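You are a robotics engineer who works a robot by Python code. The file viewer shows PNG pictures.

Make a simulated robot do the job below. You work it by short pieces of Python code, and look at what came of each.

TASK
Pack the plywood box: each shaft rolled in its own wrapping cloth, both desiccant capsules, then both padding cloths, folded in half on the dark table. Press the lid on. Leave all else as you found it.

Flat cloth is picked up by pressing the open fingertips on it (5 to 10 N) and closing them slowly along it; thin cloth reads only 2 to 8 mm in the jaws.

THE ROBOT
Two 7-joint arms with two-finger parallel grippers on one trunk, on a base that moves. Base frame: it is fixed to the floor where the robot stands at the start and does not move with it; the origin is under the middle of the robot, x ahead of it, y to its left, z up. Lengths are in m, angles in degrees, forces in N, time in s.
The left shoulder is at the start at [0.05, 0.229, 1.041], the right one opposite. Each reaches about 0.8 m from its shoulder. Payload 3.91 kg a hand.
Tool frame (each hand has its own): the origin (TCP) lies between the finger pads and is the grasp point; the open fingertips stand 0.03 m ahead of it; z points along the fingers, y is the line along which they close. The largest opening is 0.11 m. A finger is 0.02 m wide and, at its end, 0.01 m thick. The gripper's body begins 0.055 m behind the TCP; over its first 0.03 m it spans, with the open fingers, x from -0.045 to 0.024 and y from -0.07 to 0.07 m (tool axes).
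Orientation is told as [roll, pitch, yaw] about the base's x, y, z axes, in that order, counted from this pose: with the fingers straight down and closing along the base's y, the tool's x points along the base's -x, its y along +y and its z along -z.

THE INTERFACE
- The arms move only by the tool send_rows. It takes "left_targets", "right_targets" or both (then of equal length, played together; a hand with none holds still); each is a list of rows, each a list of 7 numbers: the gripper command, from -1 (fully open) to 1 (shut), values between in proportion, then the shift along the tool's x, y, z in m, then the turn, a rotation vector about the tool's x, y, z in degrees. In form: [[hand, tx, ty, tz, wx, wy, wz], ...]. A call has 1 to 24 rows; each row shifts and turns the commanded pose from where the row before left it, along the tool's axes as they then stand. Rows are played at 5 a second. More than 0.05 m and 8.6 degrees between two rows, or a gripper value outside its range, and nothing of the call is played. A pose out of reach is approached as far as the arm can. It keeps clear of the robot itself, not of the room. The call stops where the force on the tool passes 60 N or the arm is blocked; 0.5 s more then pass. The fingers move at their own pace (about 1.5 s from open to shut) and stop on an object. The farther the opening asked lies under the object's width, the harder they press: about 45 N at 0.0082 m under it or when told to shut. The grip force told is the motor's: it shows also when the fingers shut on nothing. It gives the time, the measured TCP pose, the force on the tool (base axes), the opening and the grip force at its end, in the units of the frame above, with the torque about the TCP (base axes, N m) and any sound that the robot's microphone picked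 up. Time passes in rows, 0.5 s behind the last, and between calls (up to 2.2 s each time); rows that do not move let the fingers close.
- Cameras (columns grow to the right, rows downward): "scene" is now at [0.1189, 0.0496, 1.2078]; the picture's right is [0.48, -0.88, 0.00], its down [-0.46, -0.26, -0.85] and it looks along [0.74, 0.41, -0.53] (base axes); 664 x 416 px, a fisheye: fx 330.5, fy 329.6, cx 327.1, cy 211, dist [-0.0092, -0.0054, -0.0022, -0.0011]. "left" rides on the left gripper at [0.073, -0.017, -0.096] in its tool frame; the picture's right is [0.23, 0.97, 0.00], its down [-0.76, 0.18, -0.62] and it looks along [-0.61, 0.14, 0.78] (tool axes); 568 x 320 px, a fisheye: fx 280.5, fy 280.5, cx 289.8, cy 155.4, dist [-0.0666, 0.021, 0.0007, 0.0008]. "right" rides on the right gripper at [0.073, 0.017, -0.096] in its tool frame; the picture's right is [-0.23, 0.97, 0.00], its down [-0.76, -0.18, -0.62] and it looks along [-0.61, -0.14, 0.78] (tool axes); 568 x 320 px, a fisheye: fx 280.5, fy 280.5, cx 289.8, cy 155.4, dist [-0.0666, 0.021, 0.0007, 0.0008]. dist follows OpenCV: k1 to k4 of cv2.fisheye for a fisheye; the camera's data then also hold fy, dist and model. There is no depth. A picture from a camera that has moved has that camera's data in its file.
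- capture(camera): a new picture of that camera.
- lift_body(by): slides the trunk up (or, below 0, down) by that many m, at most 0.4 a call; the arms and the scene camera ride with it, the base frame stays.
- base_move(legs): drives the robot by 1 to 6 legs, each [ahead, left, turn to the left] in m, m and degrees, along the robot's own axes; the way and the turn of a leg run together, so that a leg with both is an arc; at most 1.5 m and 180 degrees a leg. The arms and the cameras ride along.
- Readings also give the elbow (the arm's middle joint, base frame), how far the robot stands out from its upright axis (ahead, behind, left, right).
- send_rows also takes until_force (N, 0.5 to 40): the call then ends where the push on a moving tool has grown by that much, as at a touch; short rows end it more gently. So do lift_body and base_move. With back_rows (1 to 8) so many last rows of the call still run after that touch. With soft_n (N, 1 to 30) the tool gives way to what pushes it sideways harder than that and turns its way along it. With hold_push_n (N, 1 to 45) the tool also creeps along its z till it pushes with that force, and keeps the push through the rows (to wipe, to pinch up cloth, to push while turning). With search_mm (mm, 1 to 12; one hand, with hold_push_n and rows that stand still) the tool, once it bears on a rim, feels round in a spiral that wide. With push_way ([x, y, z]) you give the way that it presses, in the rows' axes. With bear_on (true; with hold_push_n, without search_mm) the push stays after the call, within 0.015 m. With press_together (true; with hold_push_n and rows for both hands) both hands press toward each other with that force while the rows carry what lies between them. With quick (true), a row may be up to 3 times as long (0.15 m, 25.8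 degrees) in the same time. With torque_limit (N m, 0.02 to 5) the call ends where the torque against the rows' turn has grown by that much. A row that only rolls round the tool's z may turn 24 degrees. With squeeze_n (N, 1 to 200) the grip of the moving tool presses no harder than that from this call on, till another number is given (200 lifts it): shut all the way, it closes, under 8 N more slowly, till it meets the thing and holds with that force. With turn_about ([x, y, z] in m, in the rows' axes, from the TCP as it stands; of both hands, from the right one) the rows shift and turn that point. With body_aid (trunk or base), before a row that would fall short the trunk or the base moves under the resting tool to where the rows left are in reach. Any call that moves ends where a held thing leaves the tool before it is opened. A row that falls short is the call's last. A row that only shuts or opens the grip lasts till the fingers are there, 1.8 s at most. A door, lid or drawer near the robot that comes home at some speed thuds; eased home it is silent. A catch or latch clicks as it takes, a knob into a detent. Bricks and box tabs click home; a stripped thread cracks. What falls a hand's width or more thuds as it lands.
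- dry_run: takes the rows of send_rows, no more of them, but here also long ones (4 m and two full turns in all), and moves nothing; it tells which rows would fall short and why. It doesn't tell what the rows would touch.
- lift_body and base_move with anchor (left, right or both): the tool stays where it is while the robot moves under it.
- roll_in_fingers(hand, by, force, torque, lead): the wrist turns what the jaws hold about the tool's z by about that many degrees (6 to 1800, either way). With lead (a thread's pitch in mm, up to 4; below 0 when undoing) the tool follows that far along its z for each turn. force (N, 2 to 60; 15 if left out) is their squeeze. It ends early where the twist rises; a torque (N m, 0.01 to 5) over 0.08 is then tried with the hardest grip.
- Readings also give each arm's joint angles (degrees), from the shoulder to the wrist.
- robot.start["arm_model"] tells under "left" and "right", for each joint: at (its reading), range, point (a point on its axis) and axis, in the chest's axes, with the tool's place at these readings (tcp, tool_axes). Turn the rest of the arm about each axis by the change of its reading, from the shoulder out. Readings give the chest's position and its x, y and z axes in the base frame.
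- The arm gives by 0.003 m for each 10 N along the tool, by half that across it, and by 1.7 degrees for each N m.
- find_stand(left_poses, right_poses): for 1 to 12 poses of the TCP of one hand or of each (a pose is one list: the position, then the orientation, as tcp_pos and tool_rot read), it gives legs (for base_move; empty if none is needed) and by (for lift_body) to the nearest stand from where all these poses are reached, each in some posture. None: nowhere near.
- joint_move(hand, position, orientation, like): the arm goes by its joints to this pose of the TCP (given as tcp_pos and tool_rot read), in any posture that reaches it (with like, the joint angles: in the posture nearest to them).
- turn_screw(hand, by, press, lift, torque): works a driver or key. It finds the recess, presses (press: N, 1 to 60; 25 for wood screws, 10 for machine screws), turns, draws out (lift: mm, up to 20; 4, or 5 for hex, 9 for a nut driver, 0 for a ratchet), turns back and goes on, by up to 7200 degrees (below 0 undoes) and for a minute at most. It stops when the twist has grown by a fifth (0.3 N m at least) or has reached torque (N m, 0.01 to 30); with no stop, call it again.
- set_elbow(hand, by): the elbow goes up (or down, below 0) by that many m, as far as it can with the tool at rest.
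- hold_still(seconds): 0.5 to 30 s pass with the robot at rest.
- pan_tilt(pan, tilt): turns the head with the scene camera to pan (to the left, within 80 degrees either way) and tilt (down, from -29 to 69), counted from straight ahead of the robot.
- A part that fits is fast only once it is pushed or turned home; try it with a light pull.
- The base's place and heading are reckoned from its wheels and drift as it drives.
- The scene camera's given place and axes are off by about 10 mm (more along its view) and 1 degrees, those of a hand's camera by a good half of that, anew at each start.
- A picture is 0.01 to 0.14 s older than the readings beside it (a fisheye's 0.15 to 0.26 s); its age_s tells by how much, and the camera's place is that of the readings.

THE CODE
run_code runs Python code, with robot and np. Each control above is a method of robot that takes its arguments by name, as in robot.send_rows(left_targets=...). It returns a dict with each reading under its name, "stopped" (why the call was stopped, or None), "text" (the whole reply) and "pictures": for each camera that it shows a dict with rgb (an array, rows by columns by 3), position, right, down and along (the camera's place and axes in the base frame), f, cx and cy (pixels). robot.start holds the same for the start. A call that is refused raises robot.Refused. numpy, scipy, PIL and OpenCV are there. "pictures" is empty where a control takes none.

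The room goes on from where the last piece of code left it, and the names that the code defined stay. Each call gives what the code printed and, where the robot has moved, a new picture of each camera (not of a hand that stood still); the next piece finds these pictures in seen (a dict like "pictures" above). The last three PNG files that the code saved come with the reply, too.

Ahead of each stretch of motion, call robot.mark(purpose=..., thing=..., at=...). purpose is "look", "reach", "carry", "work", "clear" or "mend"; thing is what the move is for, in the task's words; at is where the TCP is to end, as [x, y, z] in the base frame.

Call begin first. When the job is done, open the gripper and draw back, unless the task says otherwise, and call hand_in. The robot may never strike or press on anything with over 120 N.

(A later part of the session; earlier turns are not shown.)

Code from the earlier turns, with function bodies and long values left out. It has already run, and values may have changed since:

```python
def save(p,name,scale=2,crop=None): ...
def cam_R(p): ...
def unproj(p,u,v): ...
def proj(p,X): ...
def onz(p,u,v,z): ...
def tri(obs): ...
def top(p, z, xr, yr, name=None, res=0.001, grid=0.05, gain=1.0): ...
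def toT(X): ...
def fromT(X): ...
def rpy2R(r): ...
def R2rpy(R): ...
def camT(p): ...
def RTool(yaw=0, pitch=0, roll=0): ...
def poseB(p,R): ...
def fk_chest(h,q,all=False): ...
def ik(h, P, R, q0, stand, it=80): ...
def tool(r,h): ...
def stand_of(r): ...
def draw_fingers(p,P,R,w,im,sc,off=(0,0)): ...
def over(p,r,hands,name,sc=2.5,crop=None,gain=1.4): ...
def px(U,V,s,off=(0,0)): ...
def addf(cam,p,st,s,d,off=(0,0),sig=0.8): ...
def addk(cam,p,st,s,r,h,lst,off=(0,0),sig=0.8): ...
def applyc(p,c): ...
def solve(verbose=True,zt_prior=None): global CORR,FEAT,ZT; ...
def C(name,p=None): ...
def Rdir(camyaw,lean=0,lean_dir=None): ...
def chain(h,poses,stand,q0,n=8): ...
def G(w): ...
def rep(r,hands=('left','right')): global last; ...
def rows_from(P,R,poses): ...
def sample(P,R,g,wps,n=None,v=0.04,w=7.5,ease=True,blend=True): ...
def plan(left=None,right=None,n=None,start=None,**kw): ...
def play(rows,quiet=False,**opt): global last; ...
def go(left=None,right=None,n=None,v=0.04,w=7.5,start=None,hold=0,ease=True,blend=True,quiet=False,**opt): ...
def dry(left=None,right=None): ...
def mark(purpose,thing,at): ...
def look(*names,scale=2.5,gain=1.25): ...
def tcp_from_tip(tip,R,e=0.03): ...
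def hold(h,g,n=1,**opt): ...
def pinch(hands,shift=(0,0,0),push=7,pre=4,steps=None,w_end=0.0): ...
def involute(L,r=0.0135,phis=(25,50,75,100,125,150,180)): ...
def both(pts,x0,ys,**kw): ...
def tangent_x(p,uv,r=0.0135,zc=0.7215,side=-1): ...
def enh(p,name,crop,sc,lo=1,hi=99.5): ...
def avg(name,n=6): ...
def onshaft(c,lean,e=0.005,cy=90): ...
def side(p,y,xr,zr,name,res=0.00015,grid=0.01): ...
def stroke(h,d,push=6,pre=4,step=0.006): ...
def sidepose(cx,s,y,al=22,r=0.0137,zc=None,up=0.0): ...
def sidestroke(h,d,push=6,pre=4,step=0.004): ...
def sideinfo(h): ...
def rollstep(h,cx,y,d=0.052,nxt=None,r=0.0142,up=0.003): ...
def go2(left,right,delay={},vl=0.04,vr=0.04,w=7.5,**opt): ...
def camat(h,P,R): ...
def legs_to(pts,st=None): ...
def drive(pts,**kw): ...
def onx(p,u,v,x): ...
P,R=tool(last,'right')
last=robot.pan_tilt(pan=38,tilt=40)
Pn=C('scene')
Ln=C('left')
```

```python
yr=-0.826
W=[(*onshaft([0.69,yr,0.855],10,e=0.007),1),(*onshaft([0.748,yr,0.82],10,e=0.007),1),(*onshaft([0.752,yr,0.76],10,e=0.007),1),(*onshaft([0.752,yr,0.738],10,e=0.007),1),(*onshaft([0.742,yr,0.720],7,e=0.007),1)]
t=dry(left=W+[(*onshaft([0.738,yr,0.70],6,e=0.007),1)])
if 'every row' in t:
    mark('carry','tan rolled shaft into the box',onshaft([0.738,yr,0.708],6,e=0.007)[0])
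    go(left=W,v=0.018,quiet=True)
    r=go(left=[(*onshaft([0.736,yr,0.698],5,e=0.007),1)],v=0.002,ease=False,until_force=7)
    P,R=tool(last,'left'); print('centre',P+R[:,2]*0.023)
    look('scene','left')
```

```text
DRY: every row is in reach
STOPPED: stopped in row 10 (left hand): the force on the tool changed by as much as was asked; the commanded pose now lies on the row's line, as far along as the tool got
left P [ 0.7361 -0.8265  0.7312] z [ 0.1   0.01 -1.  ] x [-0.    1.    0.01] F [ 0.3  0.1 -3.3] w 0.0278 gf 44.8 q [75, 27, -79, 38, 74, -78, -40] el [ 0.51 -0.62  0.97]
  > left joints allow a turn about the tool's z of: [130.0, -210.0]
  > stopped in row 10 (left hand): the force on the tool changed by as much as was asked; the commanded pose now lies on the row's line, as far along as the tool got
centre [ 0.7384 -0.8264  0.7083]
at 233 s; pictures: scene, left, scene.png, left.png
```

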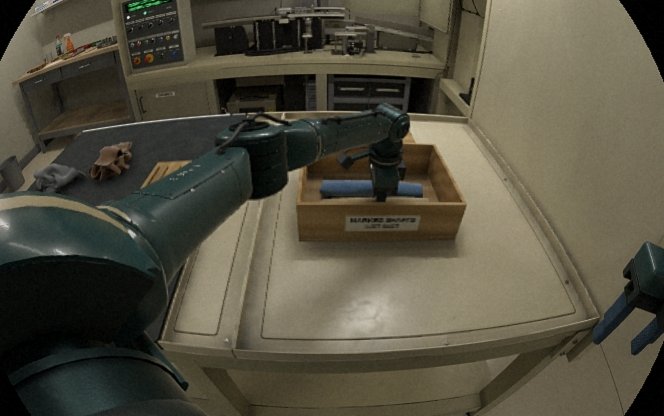

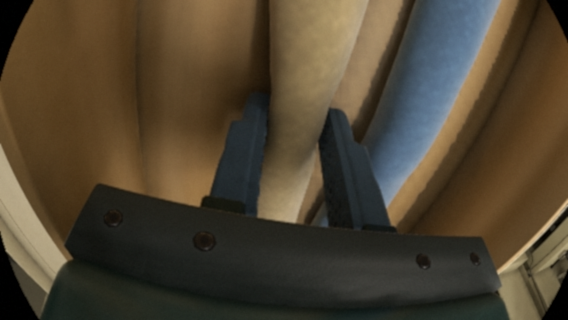

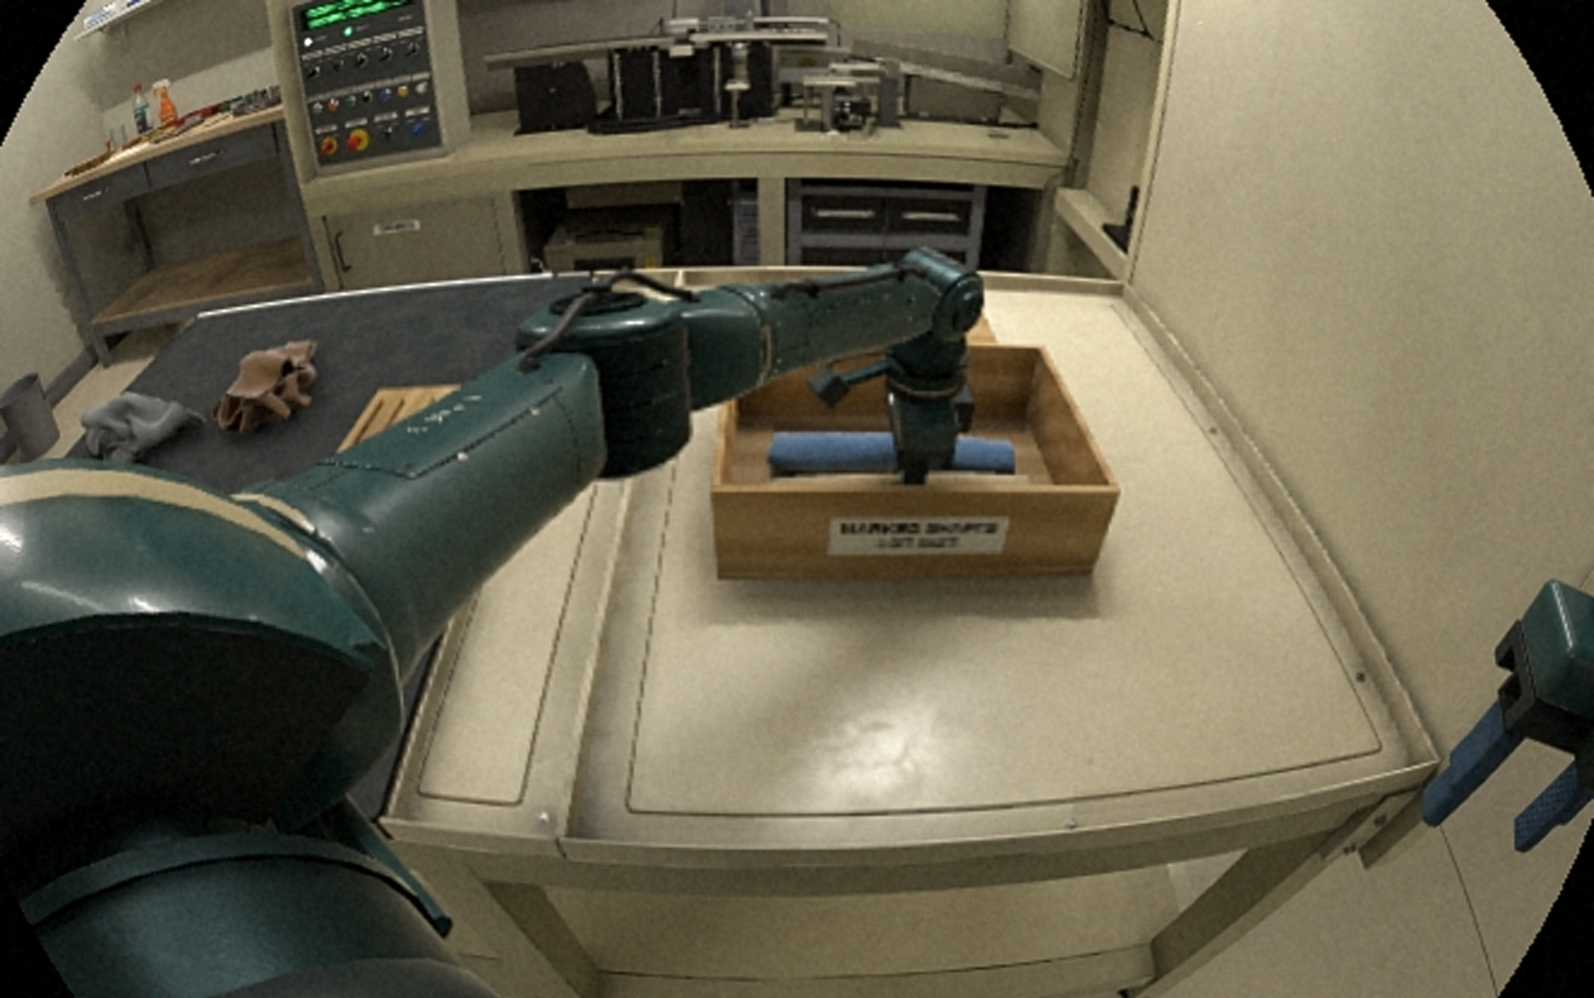

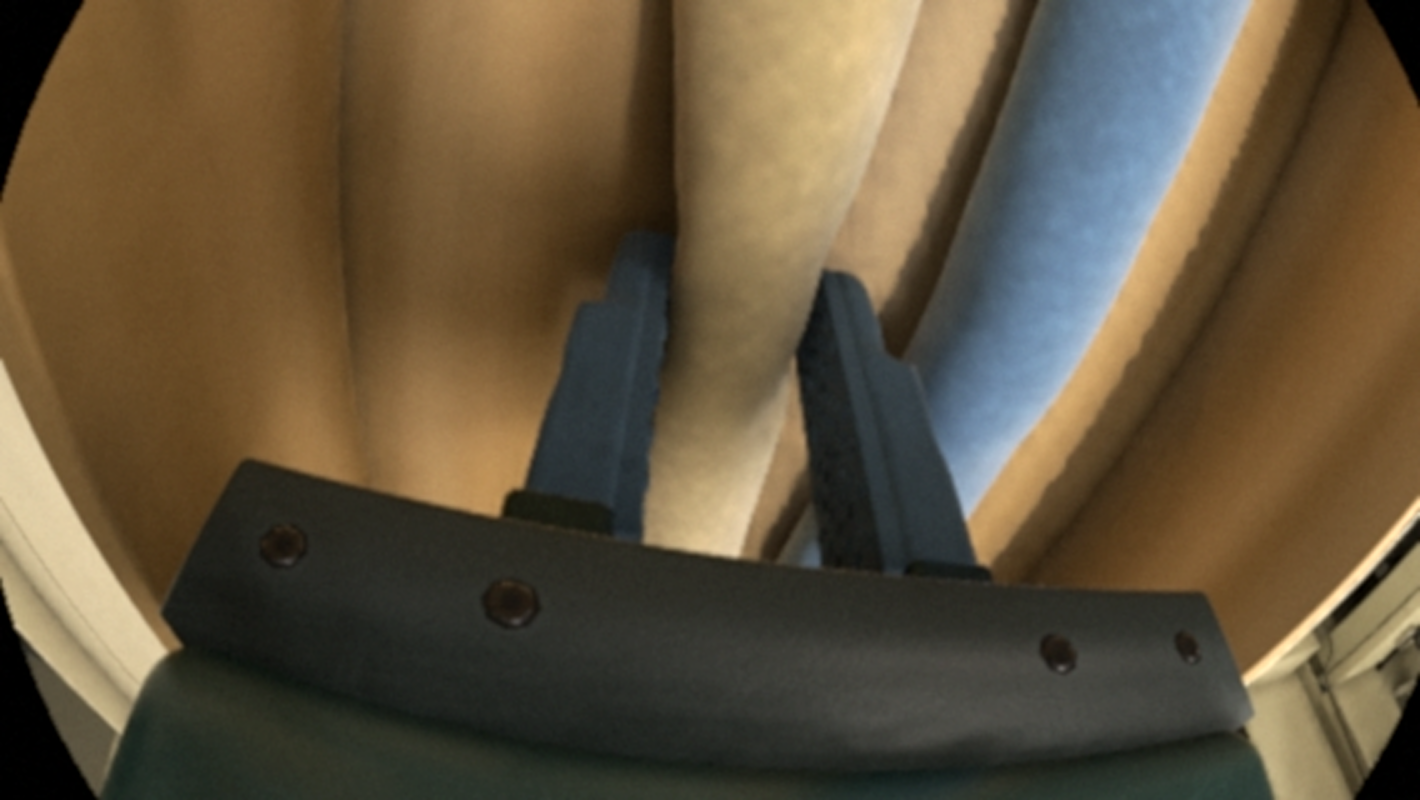

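```python
P,R=tool(last,'left')
Rc=Rdir(70)
mark('clear','tan rolled shaft',[0.72,-0.80,0.86])
go(left=[(P+[0,0,0.0005],R,G(0.036)),(P+[0,0,0.0005],R,G(0.036)),(P+[0,0,0.003],R,G(0.044)),(P-R[:,2]*0.03+[0,0,0.003],R,G(0.046))],v=0.005,quiet=True)
go(left=[([0.725,-0.815,0.86],R,G(0.056))],quiet=True)
look('left')
mark('reach','first desiccant capsule',[0.589,-0.35,0.78])
go(left=[([0.66,-0.58,0.87],Rdir(80),None),([0.59,-0.36,0.82],Rc,None),([0.589,-0.350,0.79],Rc,G(0.056))])
top(C('left',avg('left',2)),0.735,(0.44,0.66),(-0.44,-0.26),'a.png',res=0.0003,grid=0.01,gain=1.2);
```

```text
left P [ 0.5893 -0.3494  0.7884] z [ 0. -0. -1.] x [ 0.35  0.94 -0.  ] F [ 0.2 -0.2 -0.1] w 0.055 gf 0.0 q [71, 113, -90, 99, 95, -71, -86] el [ 0.32 -0.25  1.07]
  > left joints allow a turn about the tool's z of: [80.0, -260.0]
at 240 s; pictures: scene, left, left.png, a.png
```

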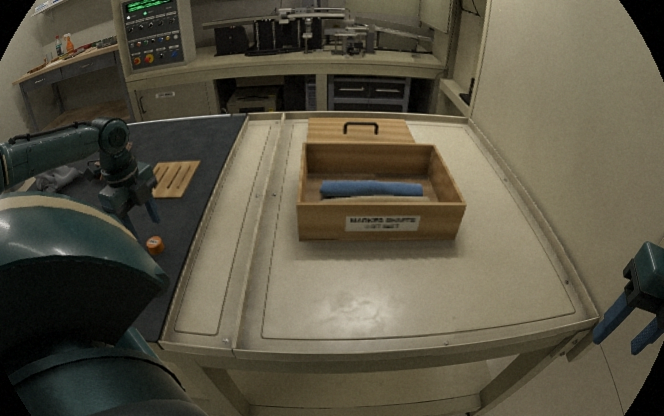

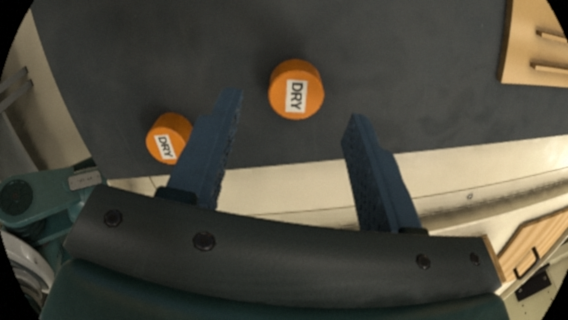

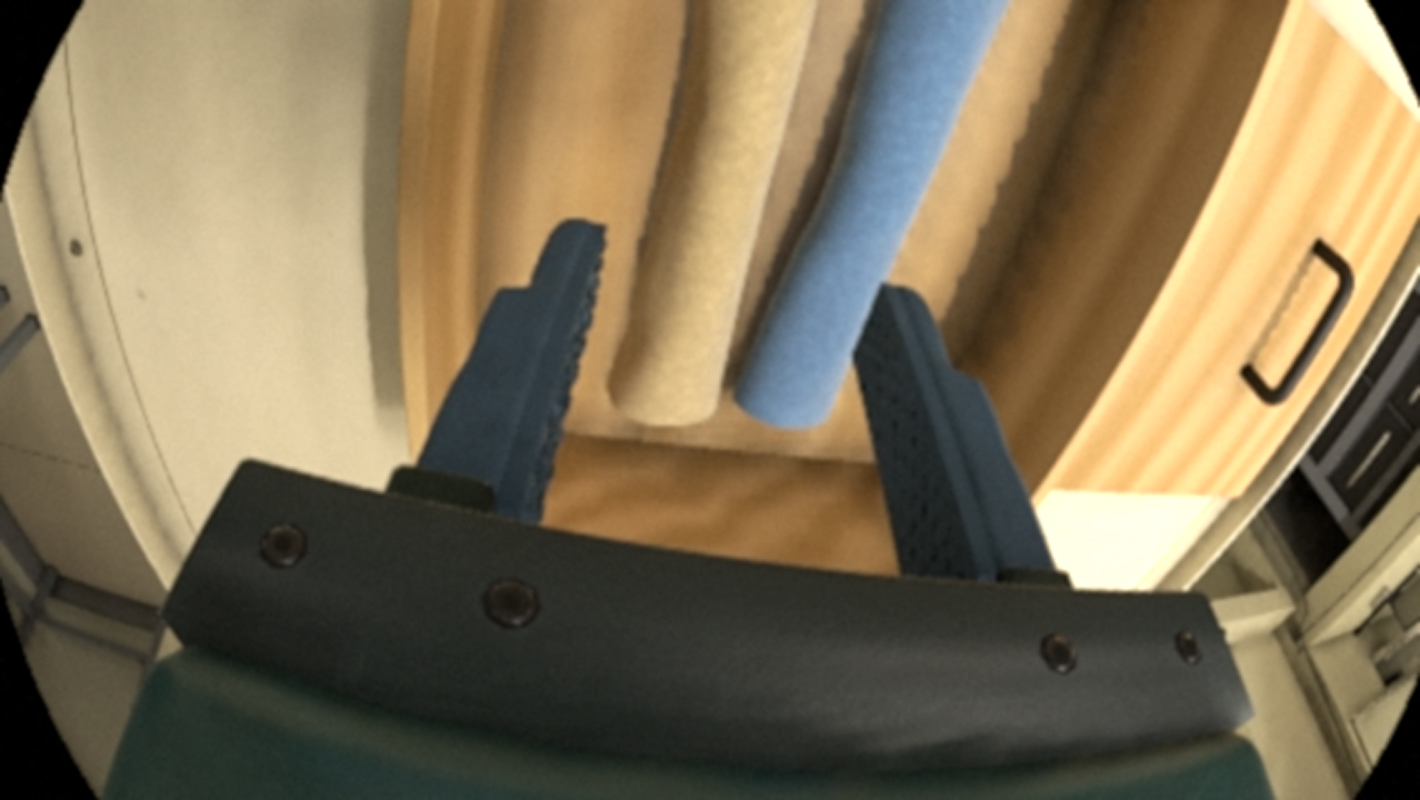

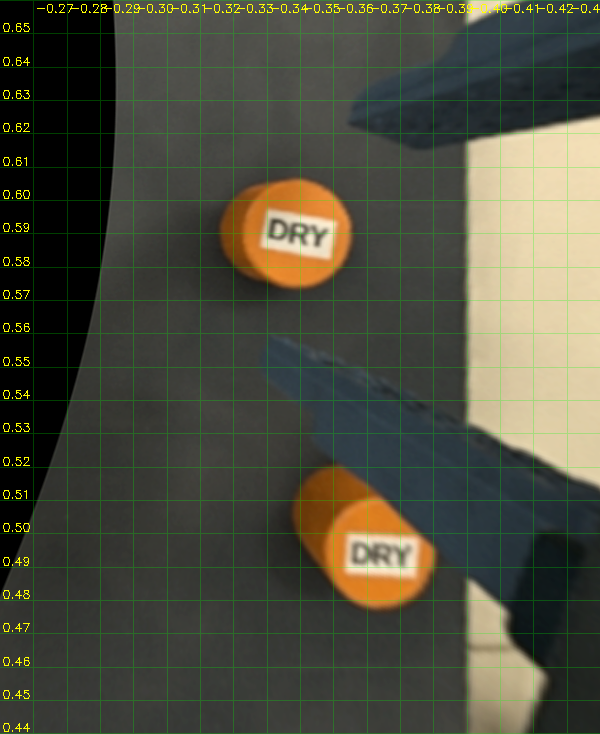

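```python
def capsule(xy,dest):
    go(left=[([xy[0],xy[1],0.775],Rc,G(0.05)),([xy[0],xy[1],0.747],Rc,G(0.046))],v=0.025,quiet=True)
    hold('left',1.0,2,squeeze_n=15)
    if not 0.026<last['left_gripper_width']<0.036: print('bad grip'); return False
    Rd=Rdir(5)
    mark('carry','desiccant capsule into the box',[dest[0],dest[1],0.728])
    go(left=[([xy[0],xy[1],0.80],Rc,1),([xy[0]+0.02,xy[1]-0.08,0.86],Rdir(55),1),([dest[0]-0.015,dest[1]+0.04,0.86],Rdir(12),1),([dest[0],dest[1],0.82],Rd,1),([dest[0],dest[1],0.738],Rd,1)],quiet=True)
    r=go(left=[([dest[0],dest[1],0.718],Rd,1)],v=0.003,ease=False,until_force=3)
    return bool(r['stopped'])
t=dry(left=[([0.6,-0.45,0.86],Rdir(55),None),([0.686,-0.87,0.84],Rdir(5),None),([0.686,-0.87,0.72],Rdir(5),None),([0.686,-0.77,0.72],Rdir(5),None),([0.6,-0.5,0.86],Rdir(55),None),([0.494,-0.374,0.747],Rc,None)])
if 'every row' in t:
    ok=capsule((0.590,-0.349),(0.685,-0.875)); look('left')
```

```text
DRY: every row is in reach
left P [ 0.5894 -0.3498  0.7477] z [-0.  0. -1.] x [0.34 0.94 0.  ] F [-0.1 -0.1 -0.2] w 0.0326 gf 13.1 q [70, 110, -96, 97, 94, -64, -85] el [ 0.34 -0.26  1.07]
  > left joints allow a turn about the tool's z of: [80.0, -250.0]
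STOPPED: stopped in row 10 (left hand): the held thing left the tool; the commanded pose is now the measured one
left P [ 0.6359 -0.6069  0.8599] z [-0.  0. -1.] x [ 0.81  0.59 -0.  ] F [ 0.3 -0.3  0. ] w 0.0211 gf 0.1 q [77, 77, -73, 99, 88, -95, -85] el [ 0.47 -0.36  1.03]
  > left joints allow a turn about the tool's z of: [80.0, -250.0]
  > stopped in row 10 (left hand): the held thing left the tool; the commanded pose is now the measured one
STOPPED: stopped in row 13 (left hand): the force on the tool changed by as much as was asked; the commanded pose now lies on the row's line, as far along as the tool got
left P [ 0.6512 -0.6903  0.8147] z [-0.    0.01 -1.  ] x [0.9  0.44 0.  ] F [0.1 0.1 0. ] w 0.001 gf 0.1 q [74, 62, -75, 89, 83, -92, -90] el [ 0.5  -0.43  1.  ]
  > left joints allow a turn about the tool's z of: [80.0, -260.0]
  > stopped in row 13 (left hand): the force on the tool changed by as much as was asked; the commanded pose now lies on the row's line, as far along as the tool got
at 253 s; pictures: scene, left, left.png
```

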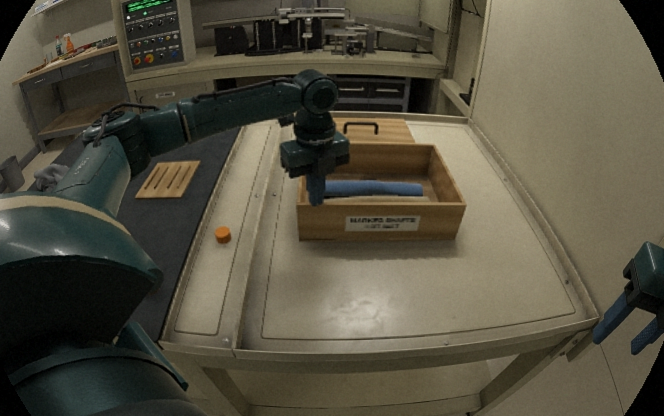

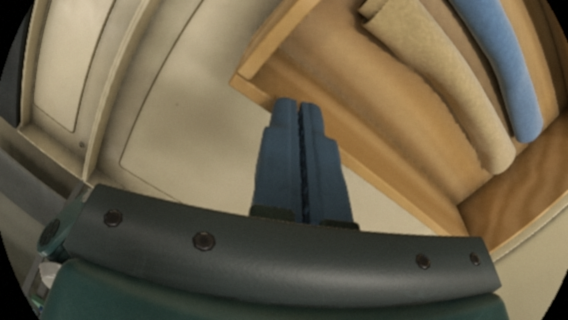

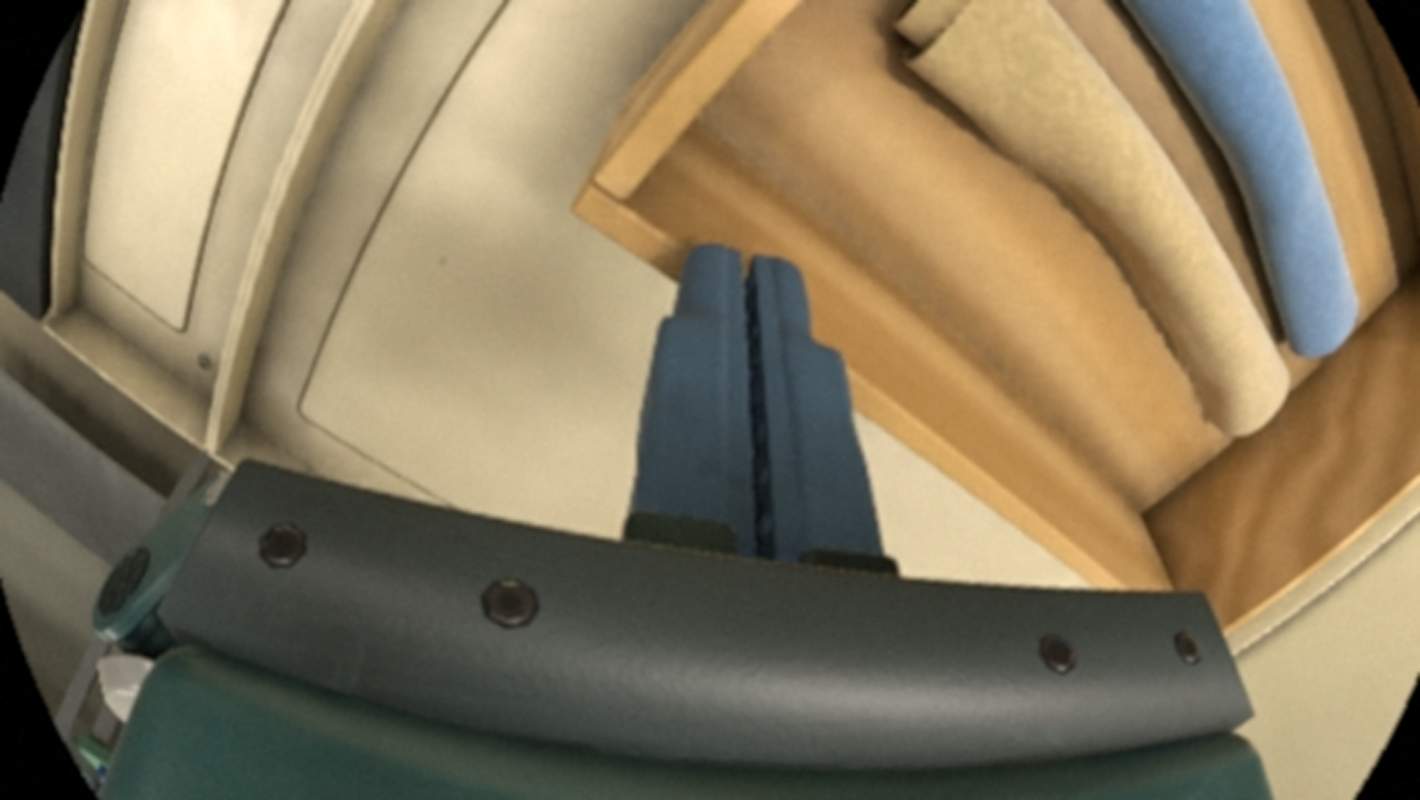

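```python
class Halt(Exception): pass
def must(r):
    if r.get('stopped'): raise Halt(r['stopped'])
    return r
Pn=C('scene',avg('scene',3)); enh(seen['scene'],'b.png',(200,215,250,255),14)
cp=onz(Pn,222.5,231.5,0.703); print(cp, onz(Pn,*px(716,577,2.4),.682))
P,R=tool(last,'left')
mark('mend','fallen desiccant capsule',[cp[0],cp[1],0.77])
Rc2=Rdir(85)
must(go(left=[(P+[0,0.005,0.03],R,G(0.02)),([cp[0]+0.005,cp[1]-0.04,0.83],Rdir(70),G(0.055)),([cp[0],cp[1],0.775],Rc2,G(0.055))],squeeze_n=30))
top(C('left',avg('left',2)),0.708,(cp[0]-0.07,cp[0]+0.07),(cp[1]-0.09,cp[1]+0.07),'a.png',res=0.0002,grid=0.01,gain=1.0);
```

```text
[ 0.6532 -0.4889  0.703 ] [ 0.6495 -0.651   0.682 ]
left P [ 0.6537 -0.4881  0.7743] z [-0.   -0.01 -1.  ] x [ 0.1   1.   -0.01] F [-0.2 -0.3 -0.1] w 0.0559 gf 0.1 q [62, 90, -76, 93, 90, -76, -54] el [ 0.42 -0.31  1.03]
  > left joints allow a turn about the tool's z of: [110.0, -220.0]
at 255 s; pictures: scene, left, b.png, a.png
```

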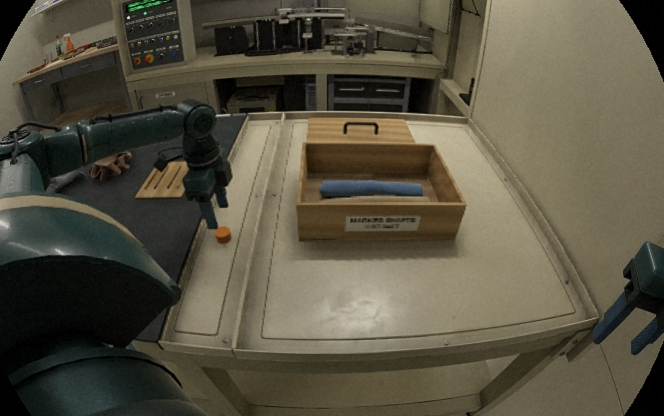

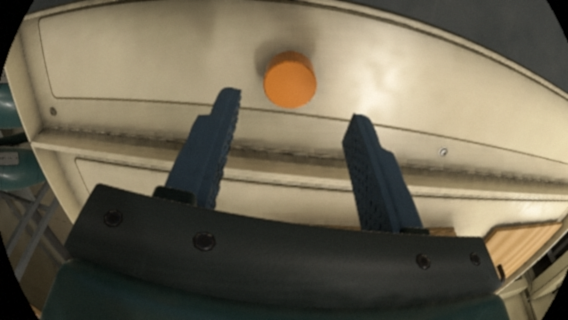

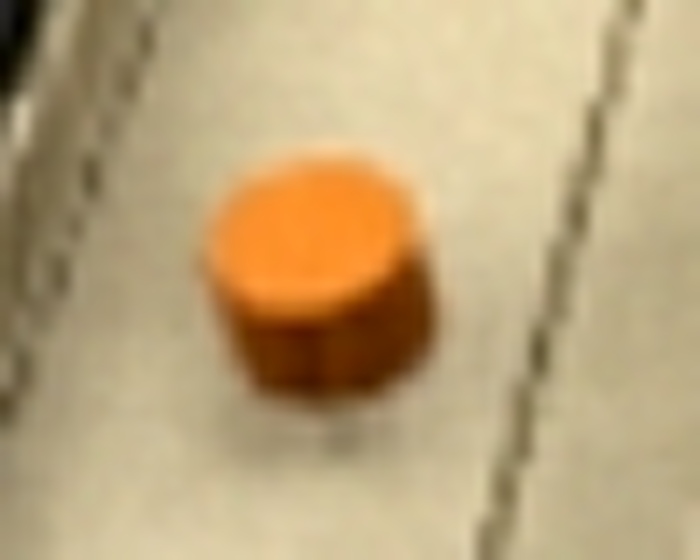

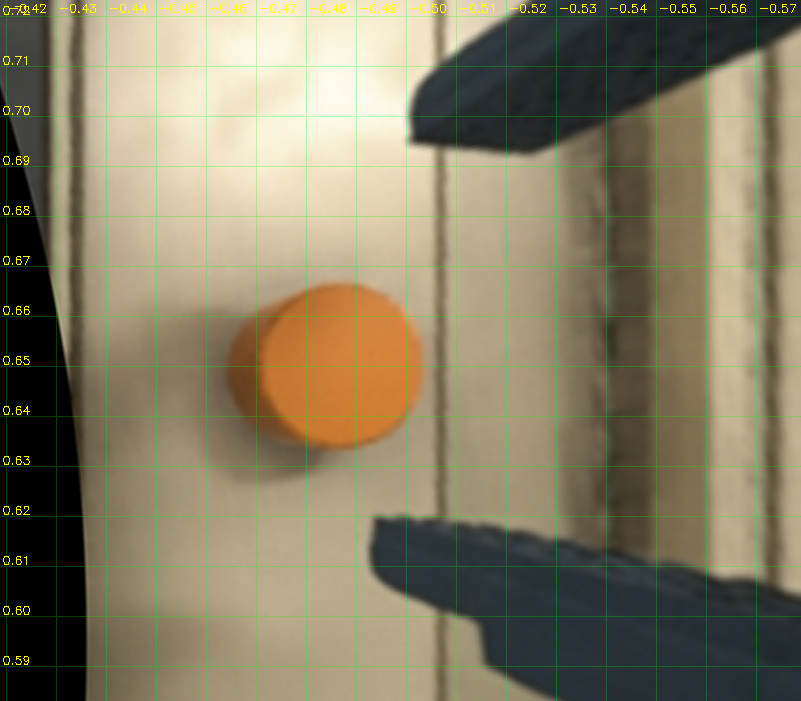

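```python
must(go(left=[([0.650,-0.487,0.76],Rc2,G(0.05)),([0.650,-0.487,0.726],Rc2,G(0.046))],v=0.02,quiet=True))
r=go(left=[([0.650,-0.487,0.708],Rc2,None)],v=0.003,ease=False,until_force=3)
P,R=tool(last,'left')
must(go(left=[(P+[0,0,0.002],R,None)],quiet=True))
hold('left',1.0,2,squeeze_n=30)
enh(avg('left',1),'a.png',(190,40,400,200),5)
must(go(left=[(P+[0,0,0.03],R,1)],v=0.015,hold=2))
enh(avg('left',1),'b.png',(190,40,400,200),5)
```

```text
STOPPED: stopped in row 6 (left hand): the force on the tool changed by as much as was asked; the commanded pose now lies on the row's line, as far along as the tool got
left P [ 0.6497 -0.4861  0.7154] z [-0.  0. -1.] x [0.09 1.   0.  ] F [ 0.1 -0.2  0.4] w 0.0461 gf 0.0 q [57, 87, -80, 90, 88, -67, -53] el [ 0.43 -0.32  1.02]
  > left joints allow a turn about the tool's z of: [120.0, -220.0]
  > stopped in row 6 (left hand): the force on the tool changed by as much as was asked; the commanded pose now lies on the row's line, as far along as the tool got
left P [ 0.6496 -0.4867  0.7168] z [-0.  0. -1.] x [0.09 1.   0.  ] F [ 0.4 -0.2 -0.2] w 0.0326 gf 25.9 q [57, 87, -80, 90, 88, -68, -53] el [ 0.43 -0.32  1.02]
  > left joints allow a turn about the tool's z of: [120.0, -220.0]
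left P [ 0.6503 -0.4858  0.7459] z [-0.  0. -1.] x [0.09 1.   0.  ] F [-0.  -0.2 -0.6] w 0.0326 gf 25.5 q [59, 89, -77, 92, 89, -72, -54] el [ 0.42 -0.31  1.03]
  > left joints allow a turn about the tool's z of: [120.0, -220.0]
at 261 s; pictures: scene, left, a.png, b.png
```

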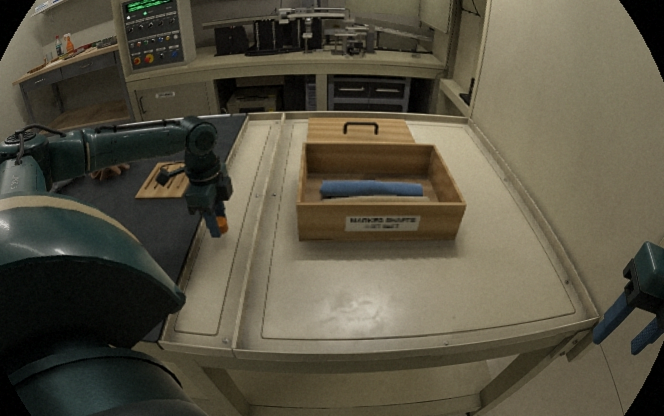

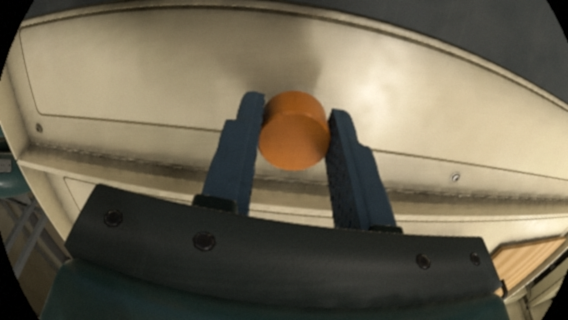

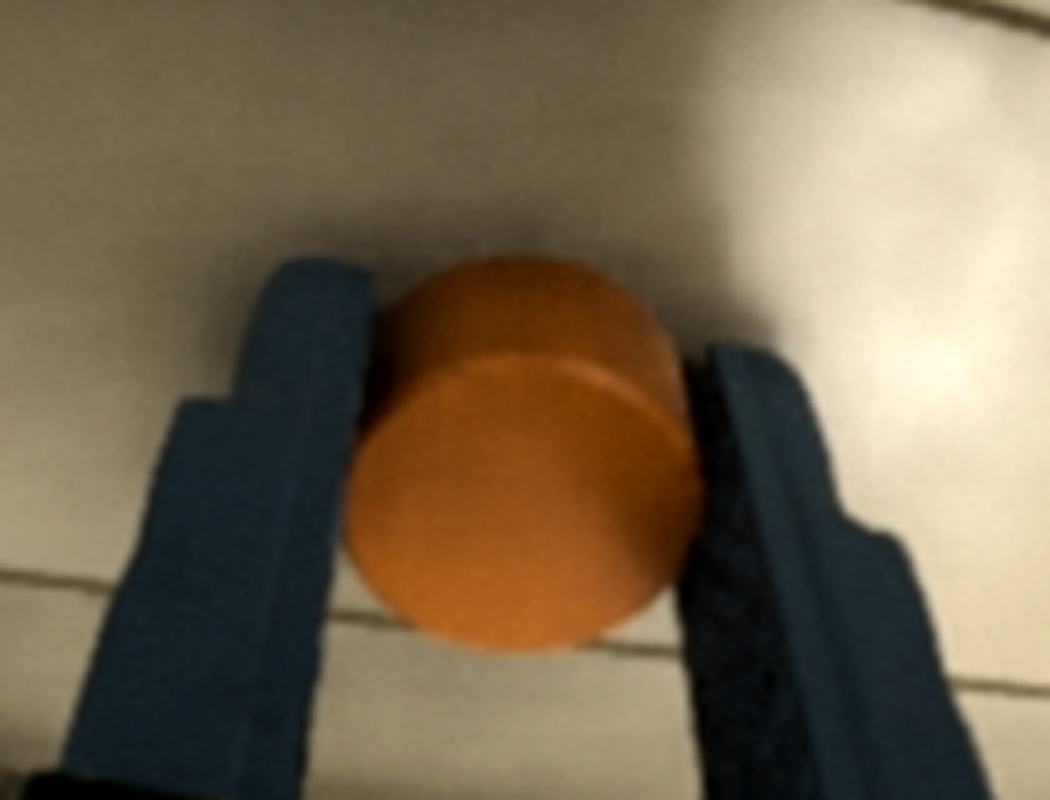

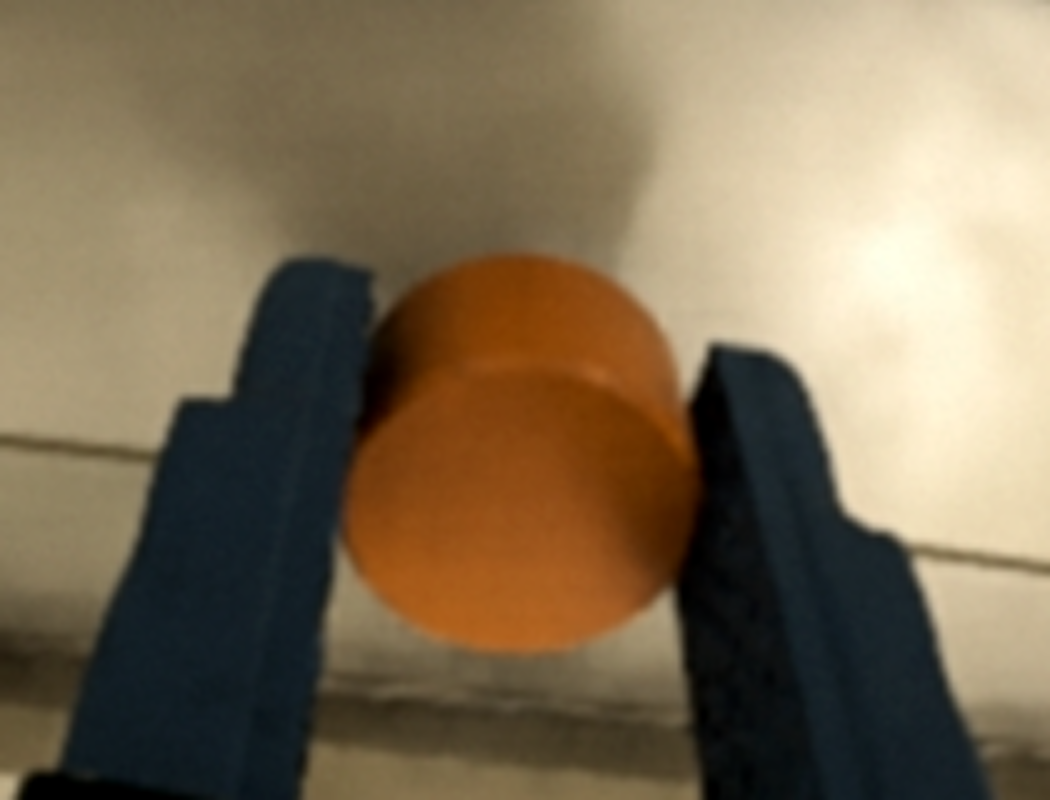

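```python
P,R=tool(last,'left'); Rd=Rdir(5); dest=(0.686,-0.875)
mark('carry','desiccant capsule into the box',[dest[0],dest[1],0.726])
must(go(left=[(P+[0,0,0.05],R,1),([0.66,-0.58,0.845],Rdir(60),1),([0.68,-0.78,0.845],Rdir(15),1),([dest[0],dest[1],0.825],Rd,1)],v=0.03,squeeze_n=200))
enh(avg('left',1),'a.png',(190,40,400,200),5)
top(C('left'),0.705,(0.62,0.84),(-1.0,-0.66),'b.png',res=0.0004,grid=0.02);
```

```text
left P [ 0.6856 -0.8756  0.8246] z [ 0.01  0.   -1.  ] x [1.   0.09 0.01] F [ 0.1 -0.  -0.4] w 0.0324 gf 44.0 q [81, 24, -73, 46, 74, -94, -117] el [ 0.51 -0.63  1.  ]
  > left joints allow a turn about the tool's z of: [50.0, -290.0]
at 265 s; pictures: scene, left, a.png, b.png
```

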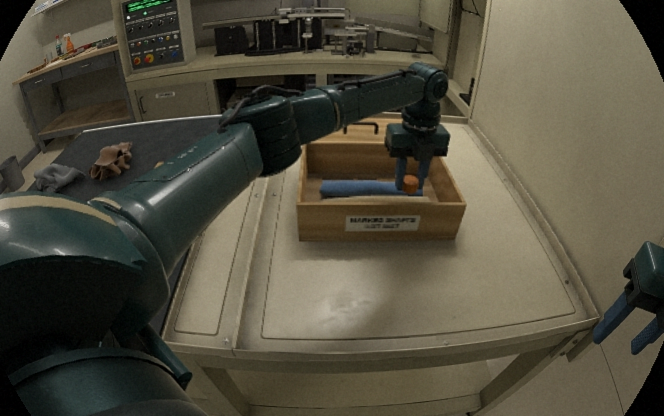

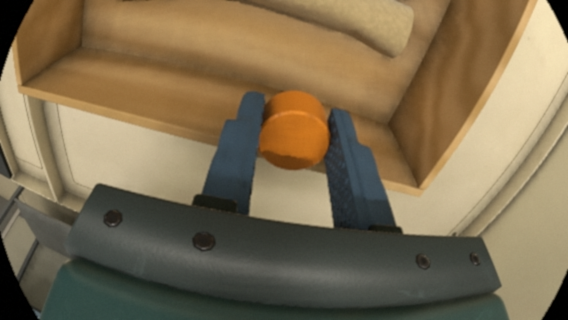

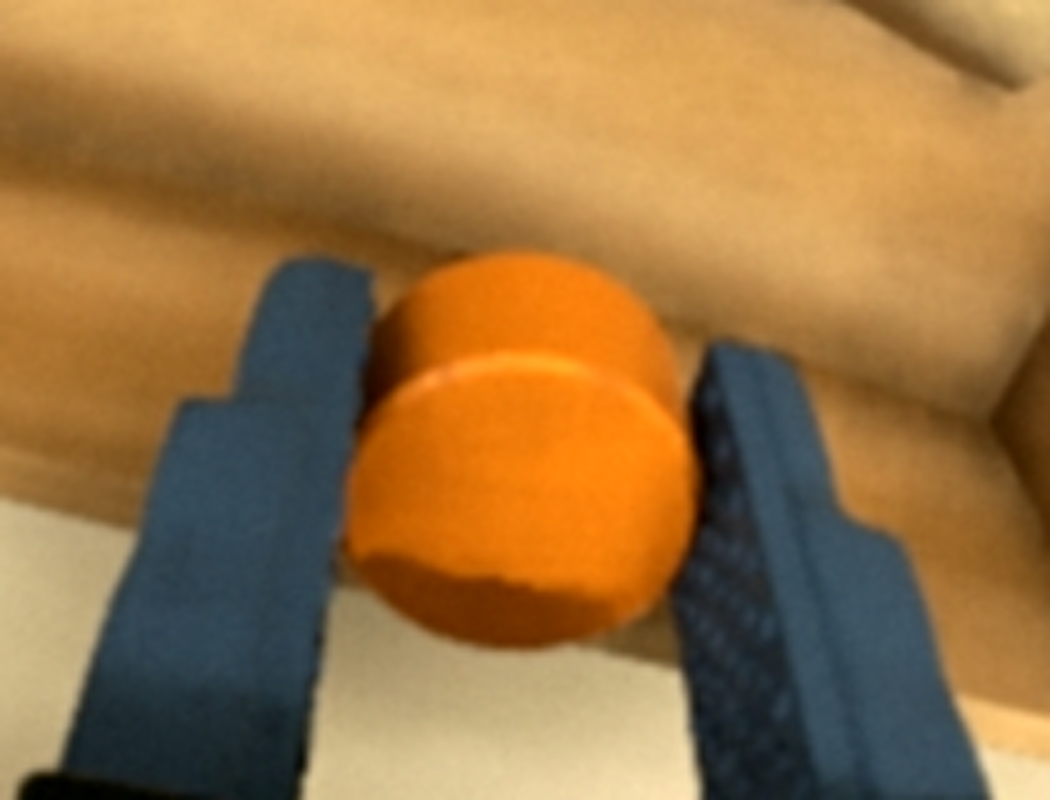

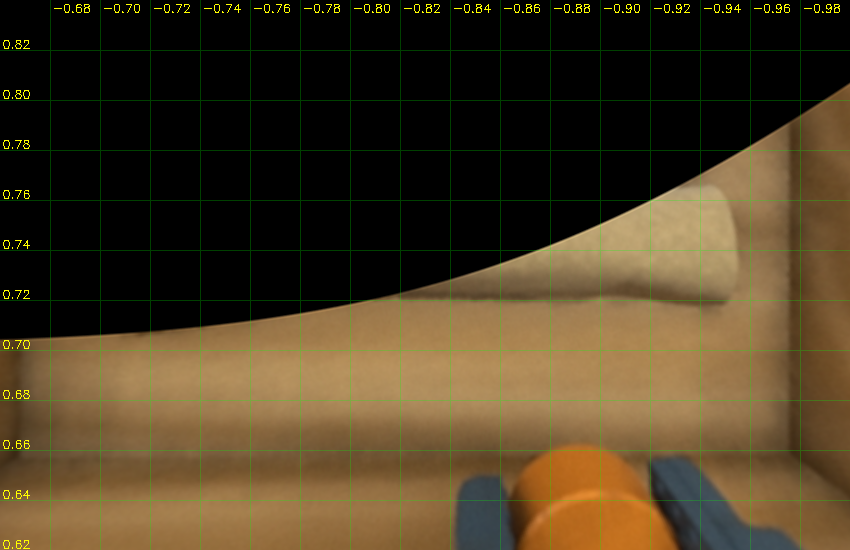

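```python
def put(dest):
    must(go(left=[([dest[0],dest[1],0.79],Rd,1),([dest[0],dest[1],0.738],Rd,1)],v=0.022,quiet=True))
    r=go(left=[([dest[0],dest[1],0.717],Rd,1)],v=0.003,ease=False,until_force=3)
    P,R=tool(last,'left')
    if not r['stopped'] or P[2]>0.731: raise Halt('height %.4f'%P[2])
    mark('clear','desiccant capsule',P+[0,0,0.11])
    must(hold('left',G(0.046),1,quiet=True))
    return P
P=put((0.698,-0.865))
mark('reach','second desiccant capsule',[0.494,-0.374,0.78])
must(go(left=[(P+[0,0,0.11],Rd,None),([0.62,-0.62,0.86],Rdir(50),G(0.055)),([0.505,-0.39,0.82],Rdir(90),None),([0.494,-0.374,0.78],Rdir(95),None)]))
top(C('left',avg('left',2)),0.735,(0.44,0.55),(-0.44,-0.32),'a.png',res=0.0002,grid=0.01,gain=1.2);
```

```text
STOPPED: stopped in row 7 (left hand): the force on the tool changed by as much as was asked; the commanded pose now lies on the row's line, as far along as the tool got
left P [ 0.6982 -0.8649  0.7235] z [-0.  0. -1.] x [ 1.    0.09 -0.  ] F [ 0.6 -0.1  0.5] w 0.0324 gf 43.8 q [73, 20, -72, 33, 72, -83, -125] el [ 0.49 -0.65  0.96]
  > left joints allow a turn about the tool's z of: [40.0, -300.0]
  > stopped in row 7 (left hand): the force on the tool changed by as much as was asked; the commanded pose now lies on the row's line, as far along as the tool got
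left P [ 0.4939 -0.3738  0.7783] z [-0.   -0.01 -1.  ] x [-0.09  1.   -0.01] F [-0.  -0.1  0.2] w 0.0545 gf 0.1 q [59, 125, -90, 121, 93, -59, -52] el [ 0.27 -0.25  1.12]
  > left joints allow a turn about the tool's z of: [120.0, -220.0]
at 273 s; pictures: scene, left, a.png
```

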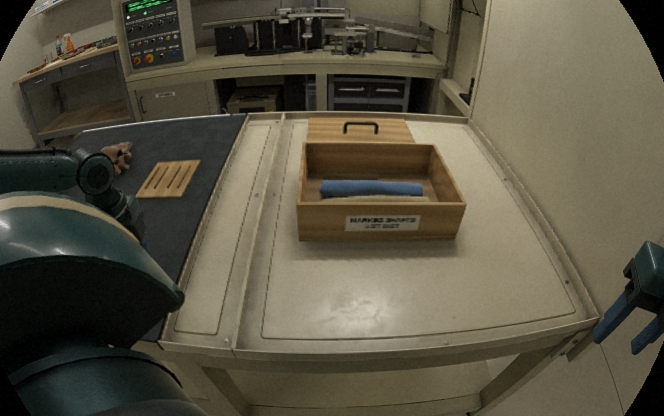

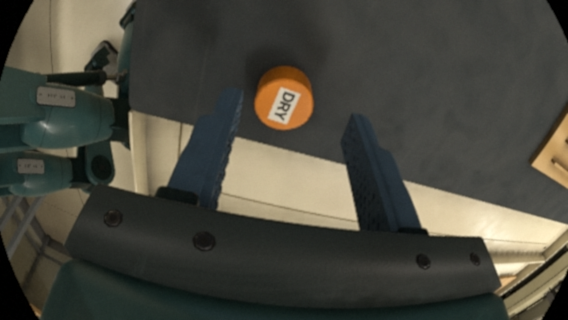

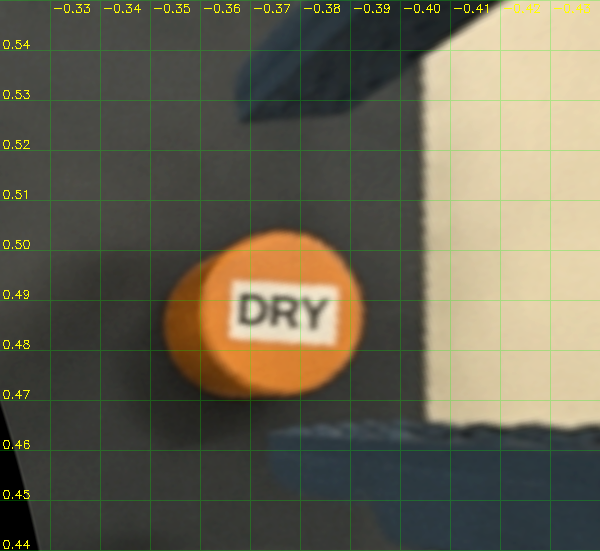

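```python
Rc3=Rdir(95); xy=(0.4873,-0.378)
must(go(left=[([*xy,0.768],Rc3,G(0.05)),([*xy,0.747],Rc3,G(0.046))],v=0.02,quiet=True))
r=go(left=[([*xy,0.730],Rc3,None)],v=0.003,ease=False,until_force=3)
P,R=tool(last,'left')
must(go(left=[(P+[0,0,0.002],R,None),(P+[0,0,0.002],R,1)],quiet=True,ease=False,n=2,hold=3))
rep(last,('left',))
enh(avg('left',1),'a.png',(190,40,400,200),4)
if not 0.031<last['left_gripper_width']<0.034: raise Halt('grip')
dest=(0.698,-0.775)
mark('carry','second desiccant capsule into the box',[dest[0],dest[1],0.726])
must(go(left=[(P+[0,0,0.05],R,1),([0.56,-0.50,0.84],Rdir(70),1),([0.67,-0.70,0.845],Rdir(20),1),([dest[0],dest[1],0.825],Rd,1)],v=0.032,quiet=True))
P=put(dest)
must(go(left=[(P+[0,0,0.08],Rd,None),([0.68,-0.775,0.87],Rd,G(0.07))]))
look('left');
```

```text
STOPPED: stopped in row 4 (left hand): the force on the tool changed by as much as was asked; the commanded pose now lies on the row's line, as far along as the tool got
left P [ 0.4873 -0.3776  0.7418] z [-0.  0. -1.] x [-0.09  1.    0.  ] F [-0.1 -0.2  0.4] w 0.0475 gf 0.1 q [58, 122, -96, 121, 87, -53, -48] el [ 0.29 -0.25  1.11]
  > left joints allow a turn about the tool's z of: [120.0, -220.0]
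  > stopped in row 4 (left hand): the force on the tool changed by as much as was asked; the commanded pose now lies on the row's line, as far along as the tool got
left P [ 0.4876 -0.3777  0.7443] z [-0.  0. -1.] x [-0.09  1.    0.  ] F [ 0.2 -0.1 -0.2] w 0.0319 gf 44.8 q [58, 122, -95, 121, 88, -53, -48] el [ 0.29 -0.25  1.12]
  > left joints allow a turn about the tool's z of: [120.0, -220.0]
STOPPED: stopped in row 7 (left hand): the force on the tool changed by as much as was asked; the commanded pose now lies on the row's line, as far along as the tool got
left P [ 0.6973 -0.7753  0.7255] z [-0.  0. -1.] x [1.   0.09 0.  ] F [-0.1 -0.4  0.5] w 0.0319 gf 44.9 q [66, 39, -67, 59, 70, -86, -120] el [ 0.51 -0.54  0.94]
  > left joints allow a turn about the tool's z of: [50.0, -300.0]
  > stopped in row 7 (left hand): the force on the tool changed by as much as was asked; the commanded pose now lies on the row's line, as far along as the tool got
left P [ 0.6801 -0.7746  0.8703] z [ 0. -0. -1.] x [ 1.    0.09 -0.  ] F [-0.  -0.1 -0.2] w 0.0698 gf 0.0 q [77, 43, -62, 70, 74, -104, -114] el [ 0.52 -0.53  0.99]
  > left joints allow a turn about the tool's z of: [60.0, -290.0]
at 286 s; pictures: scene, left, a.png, left.png
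```

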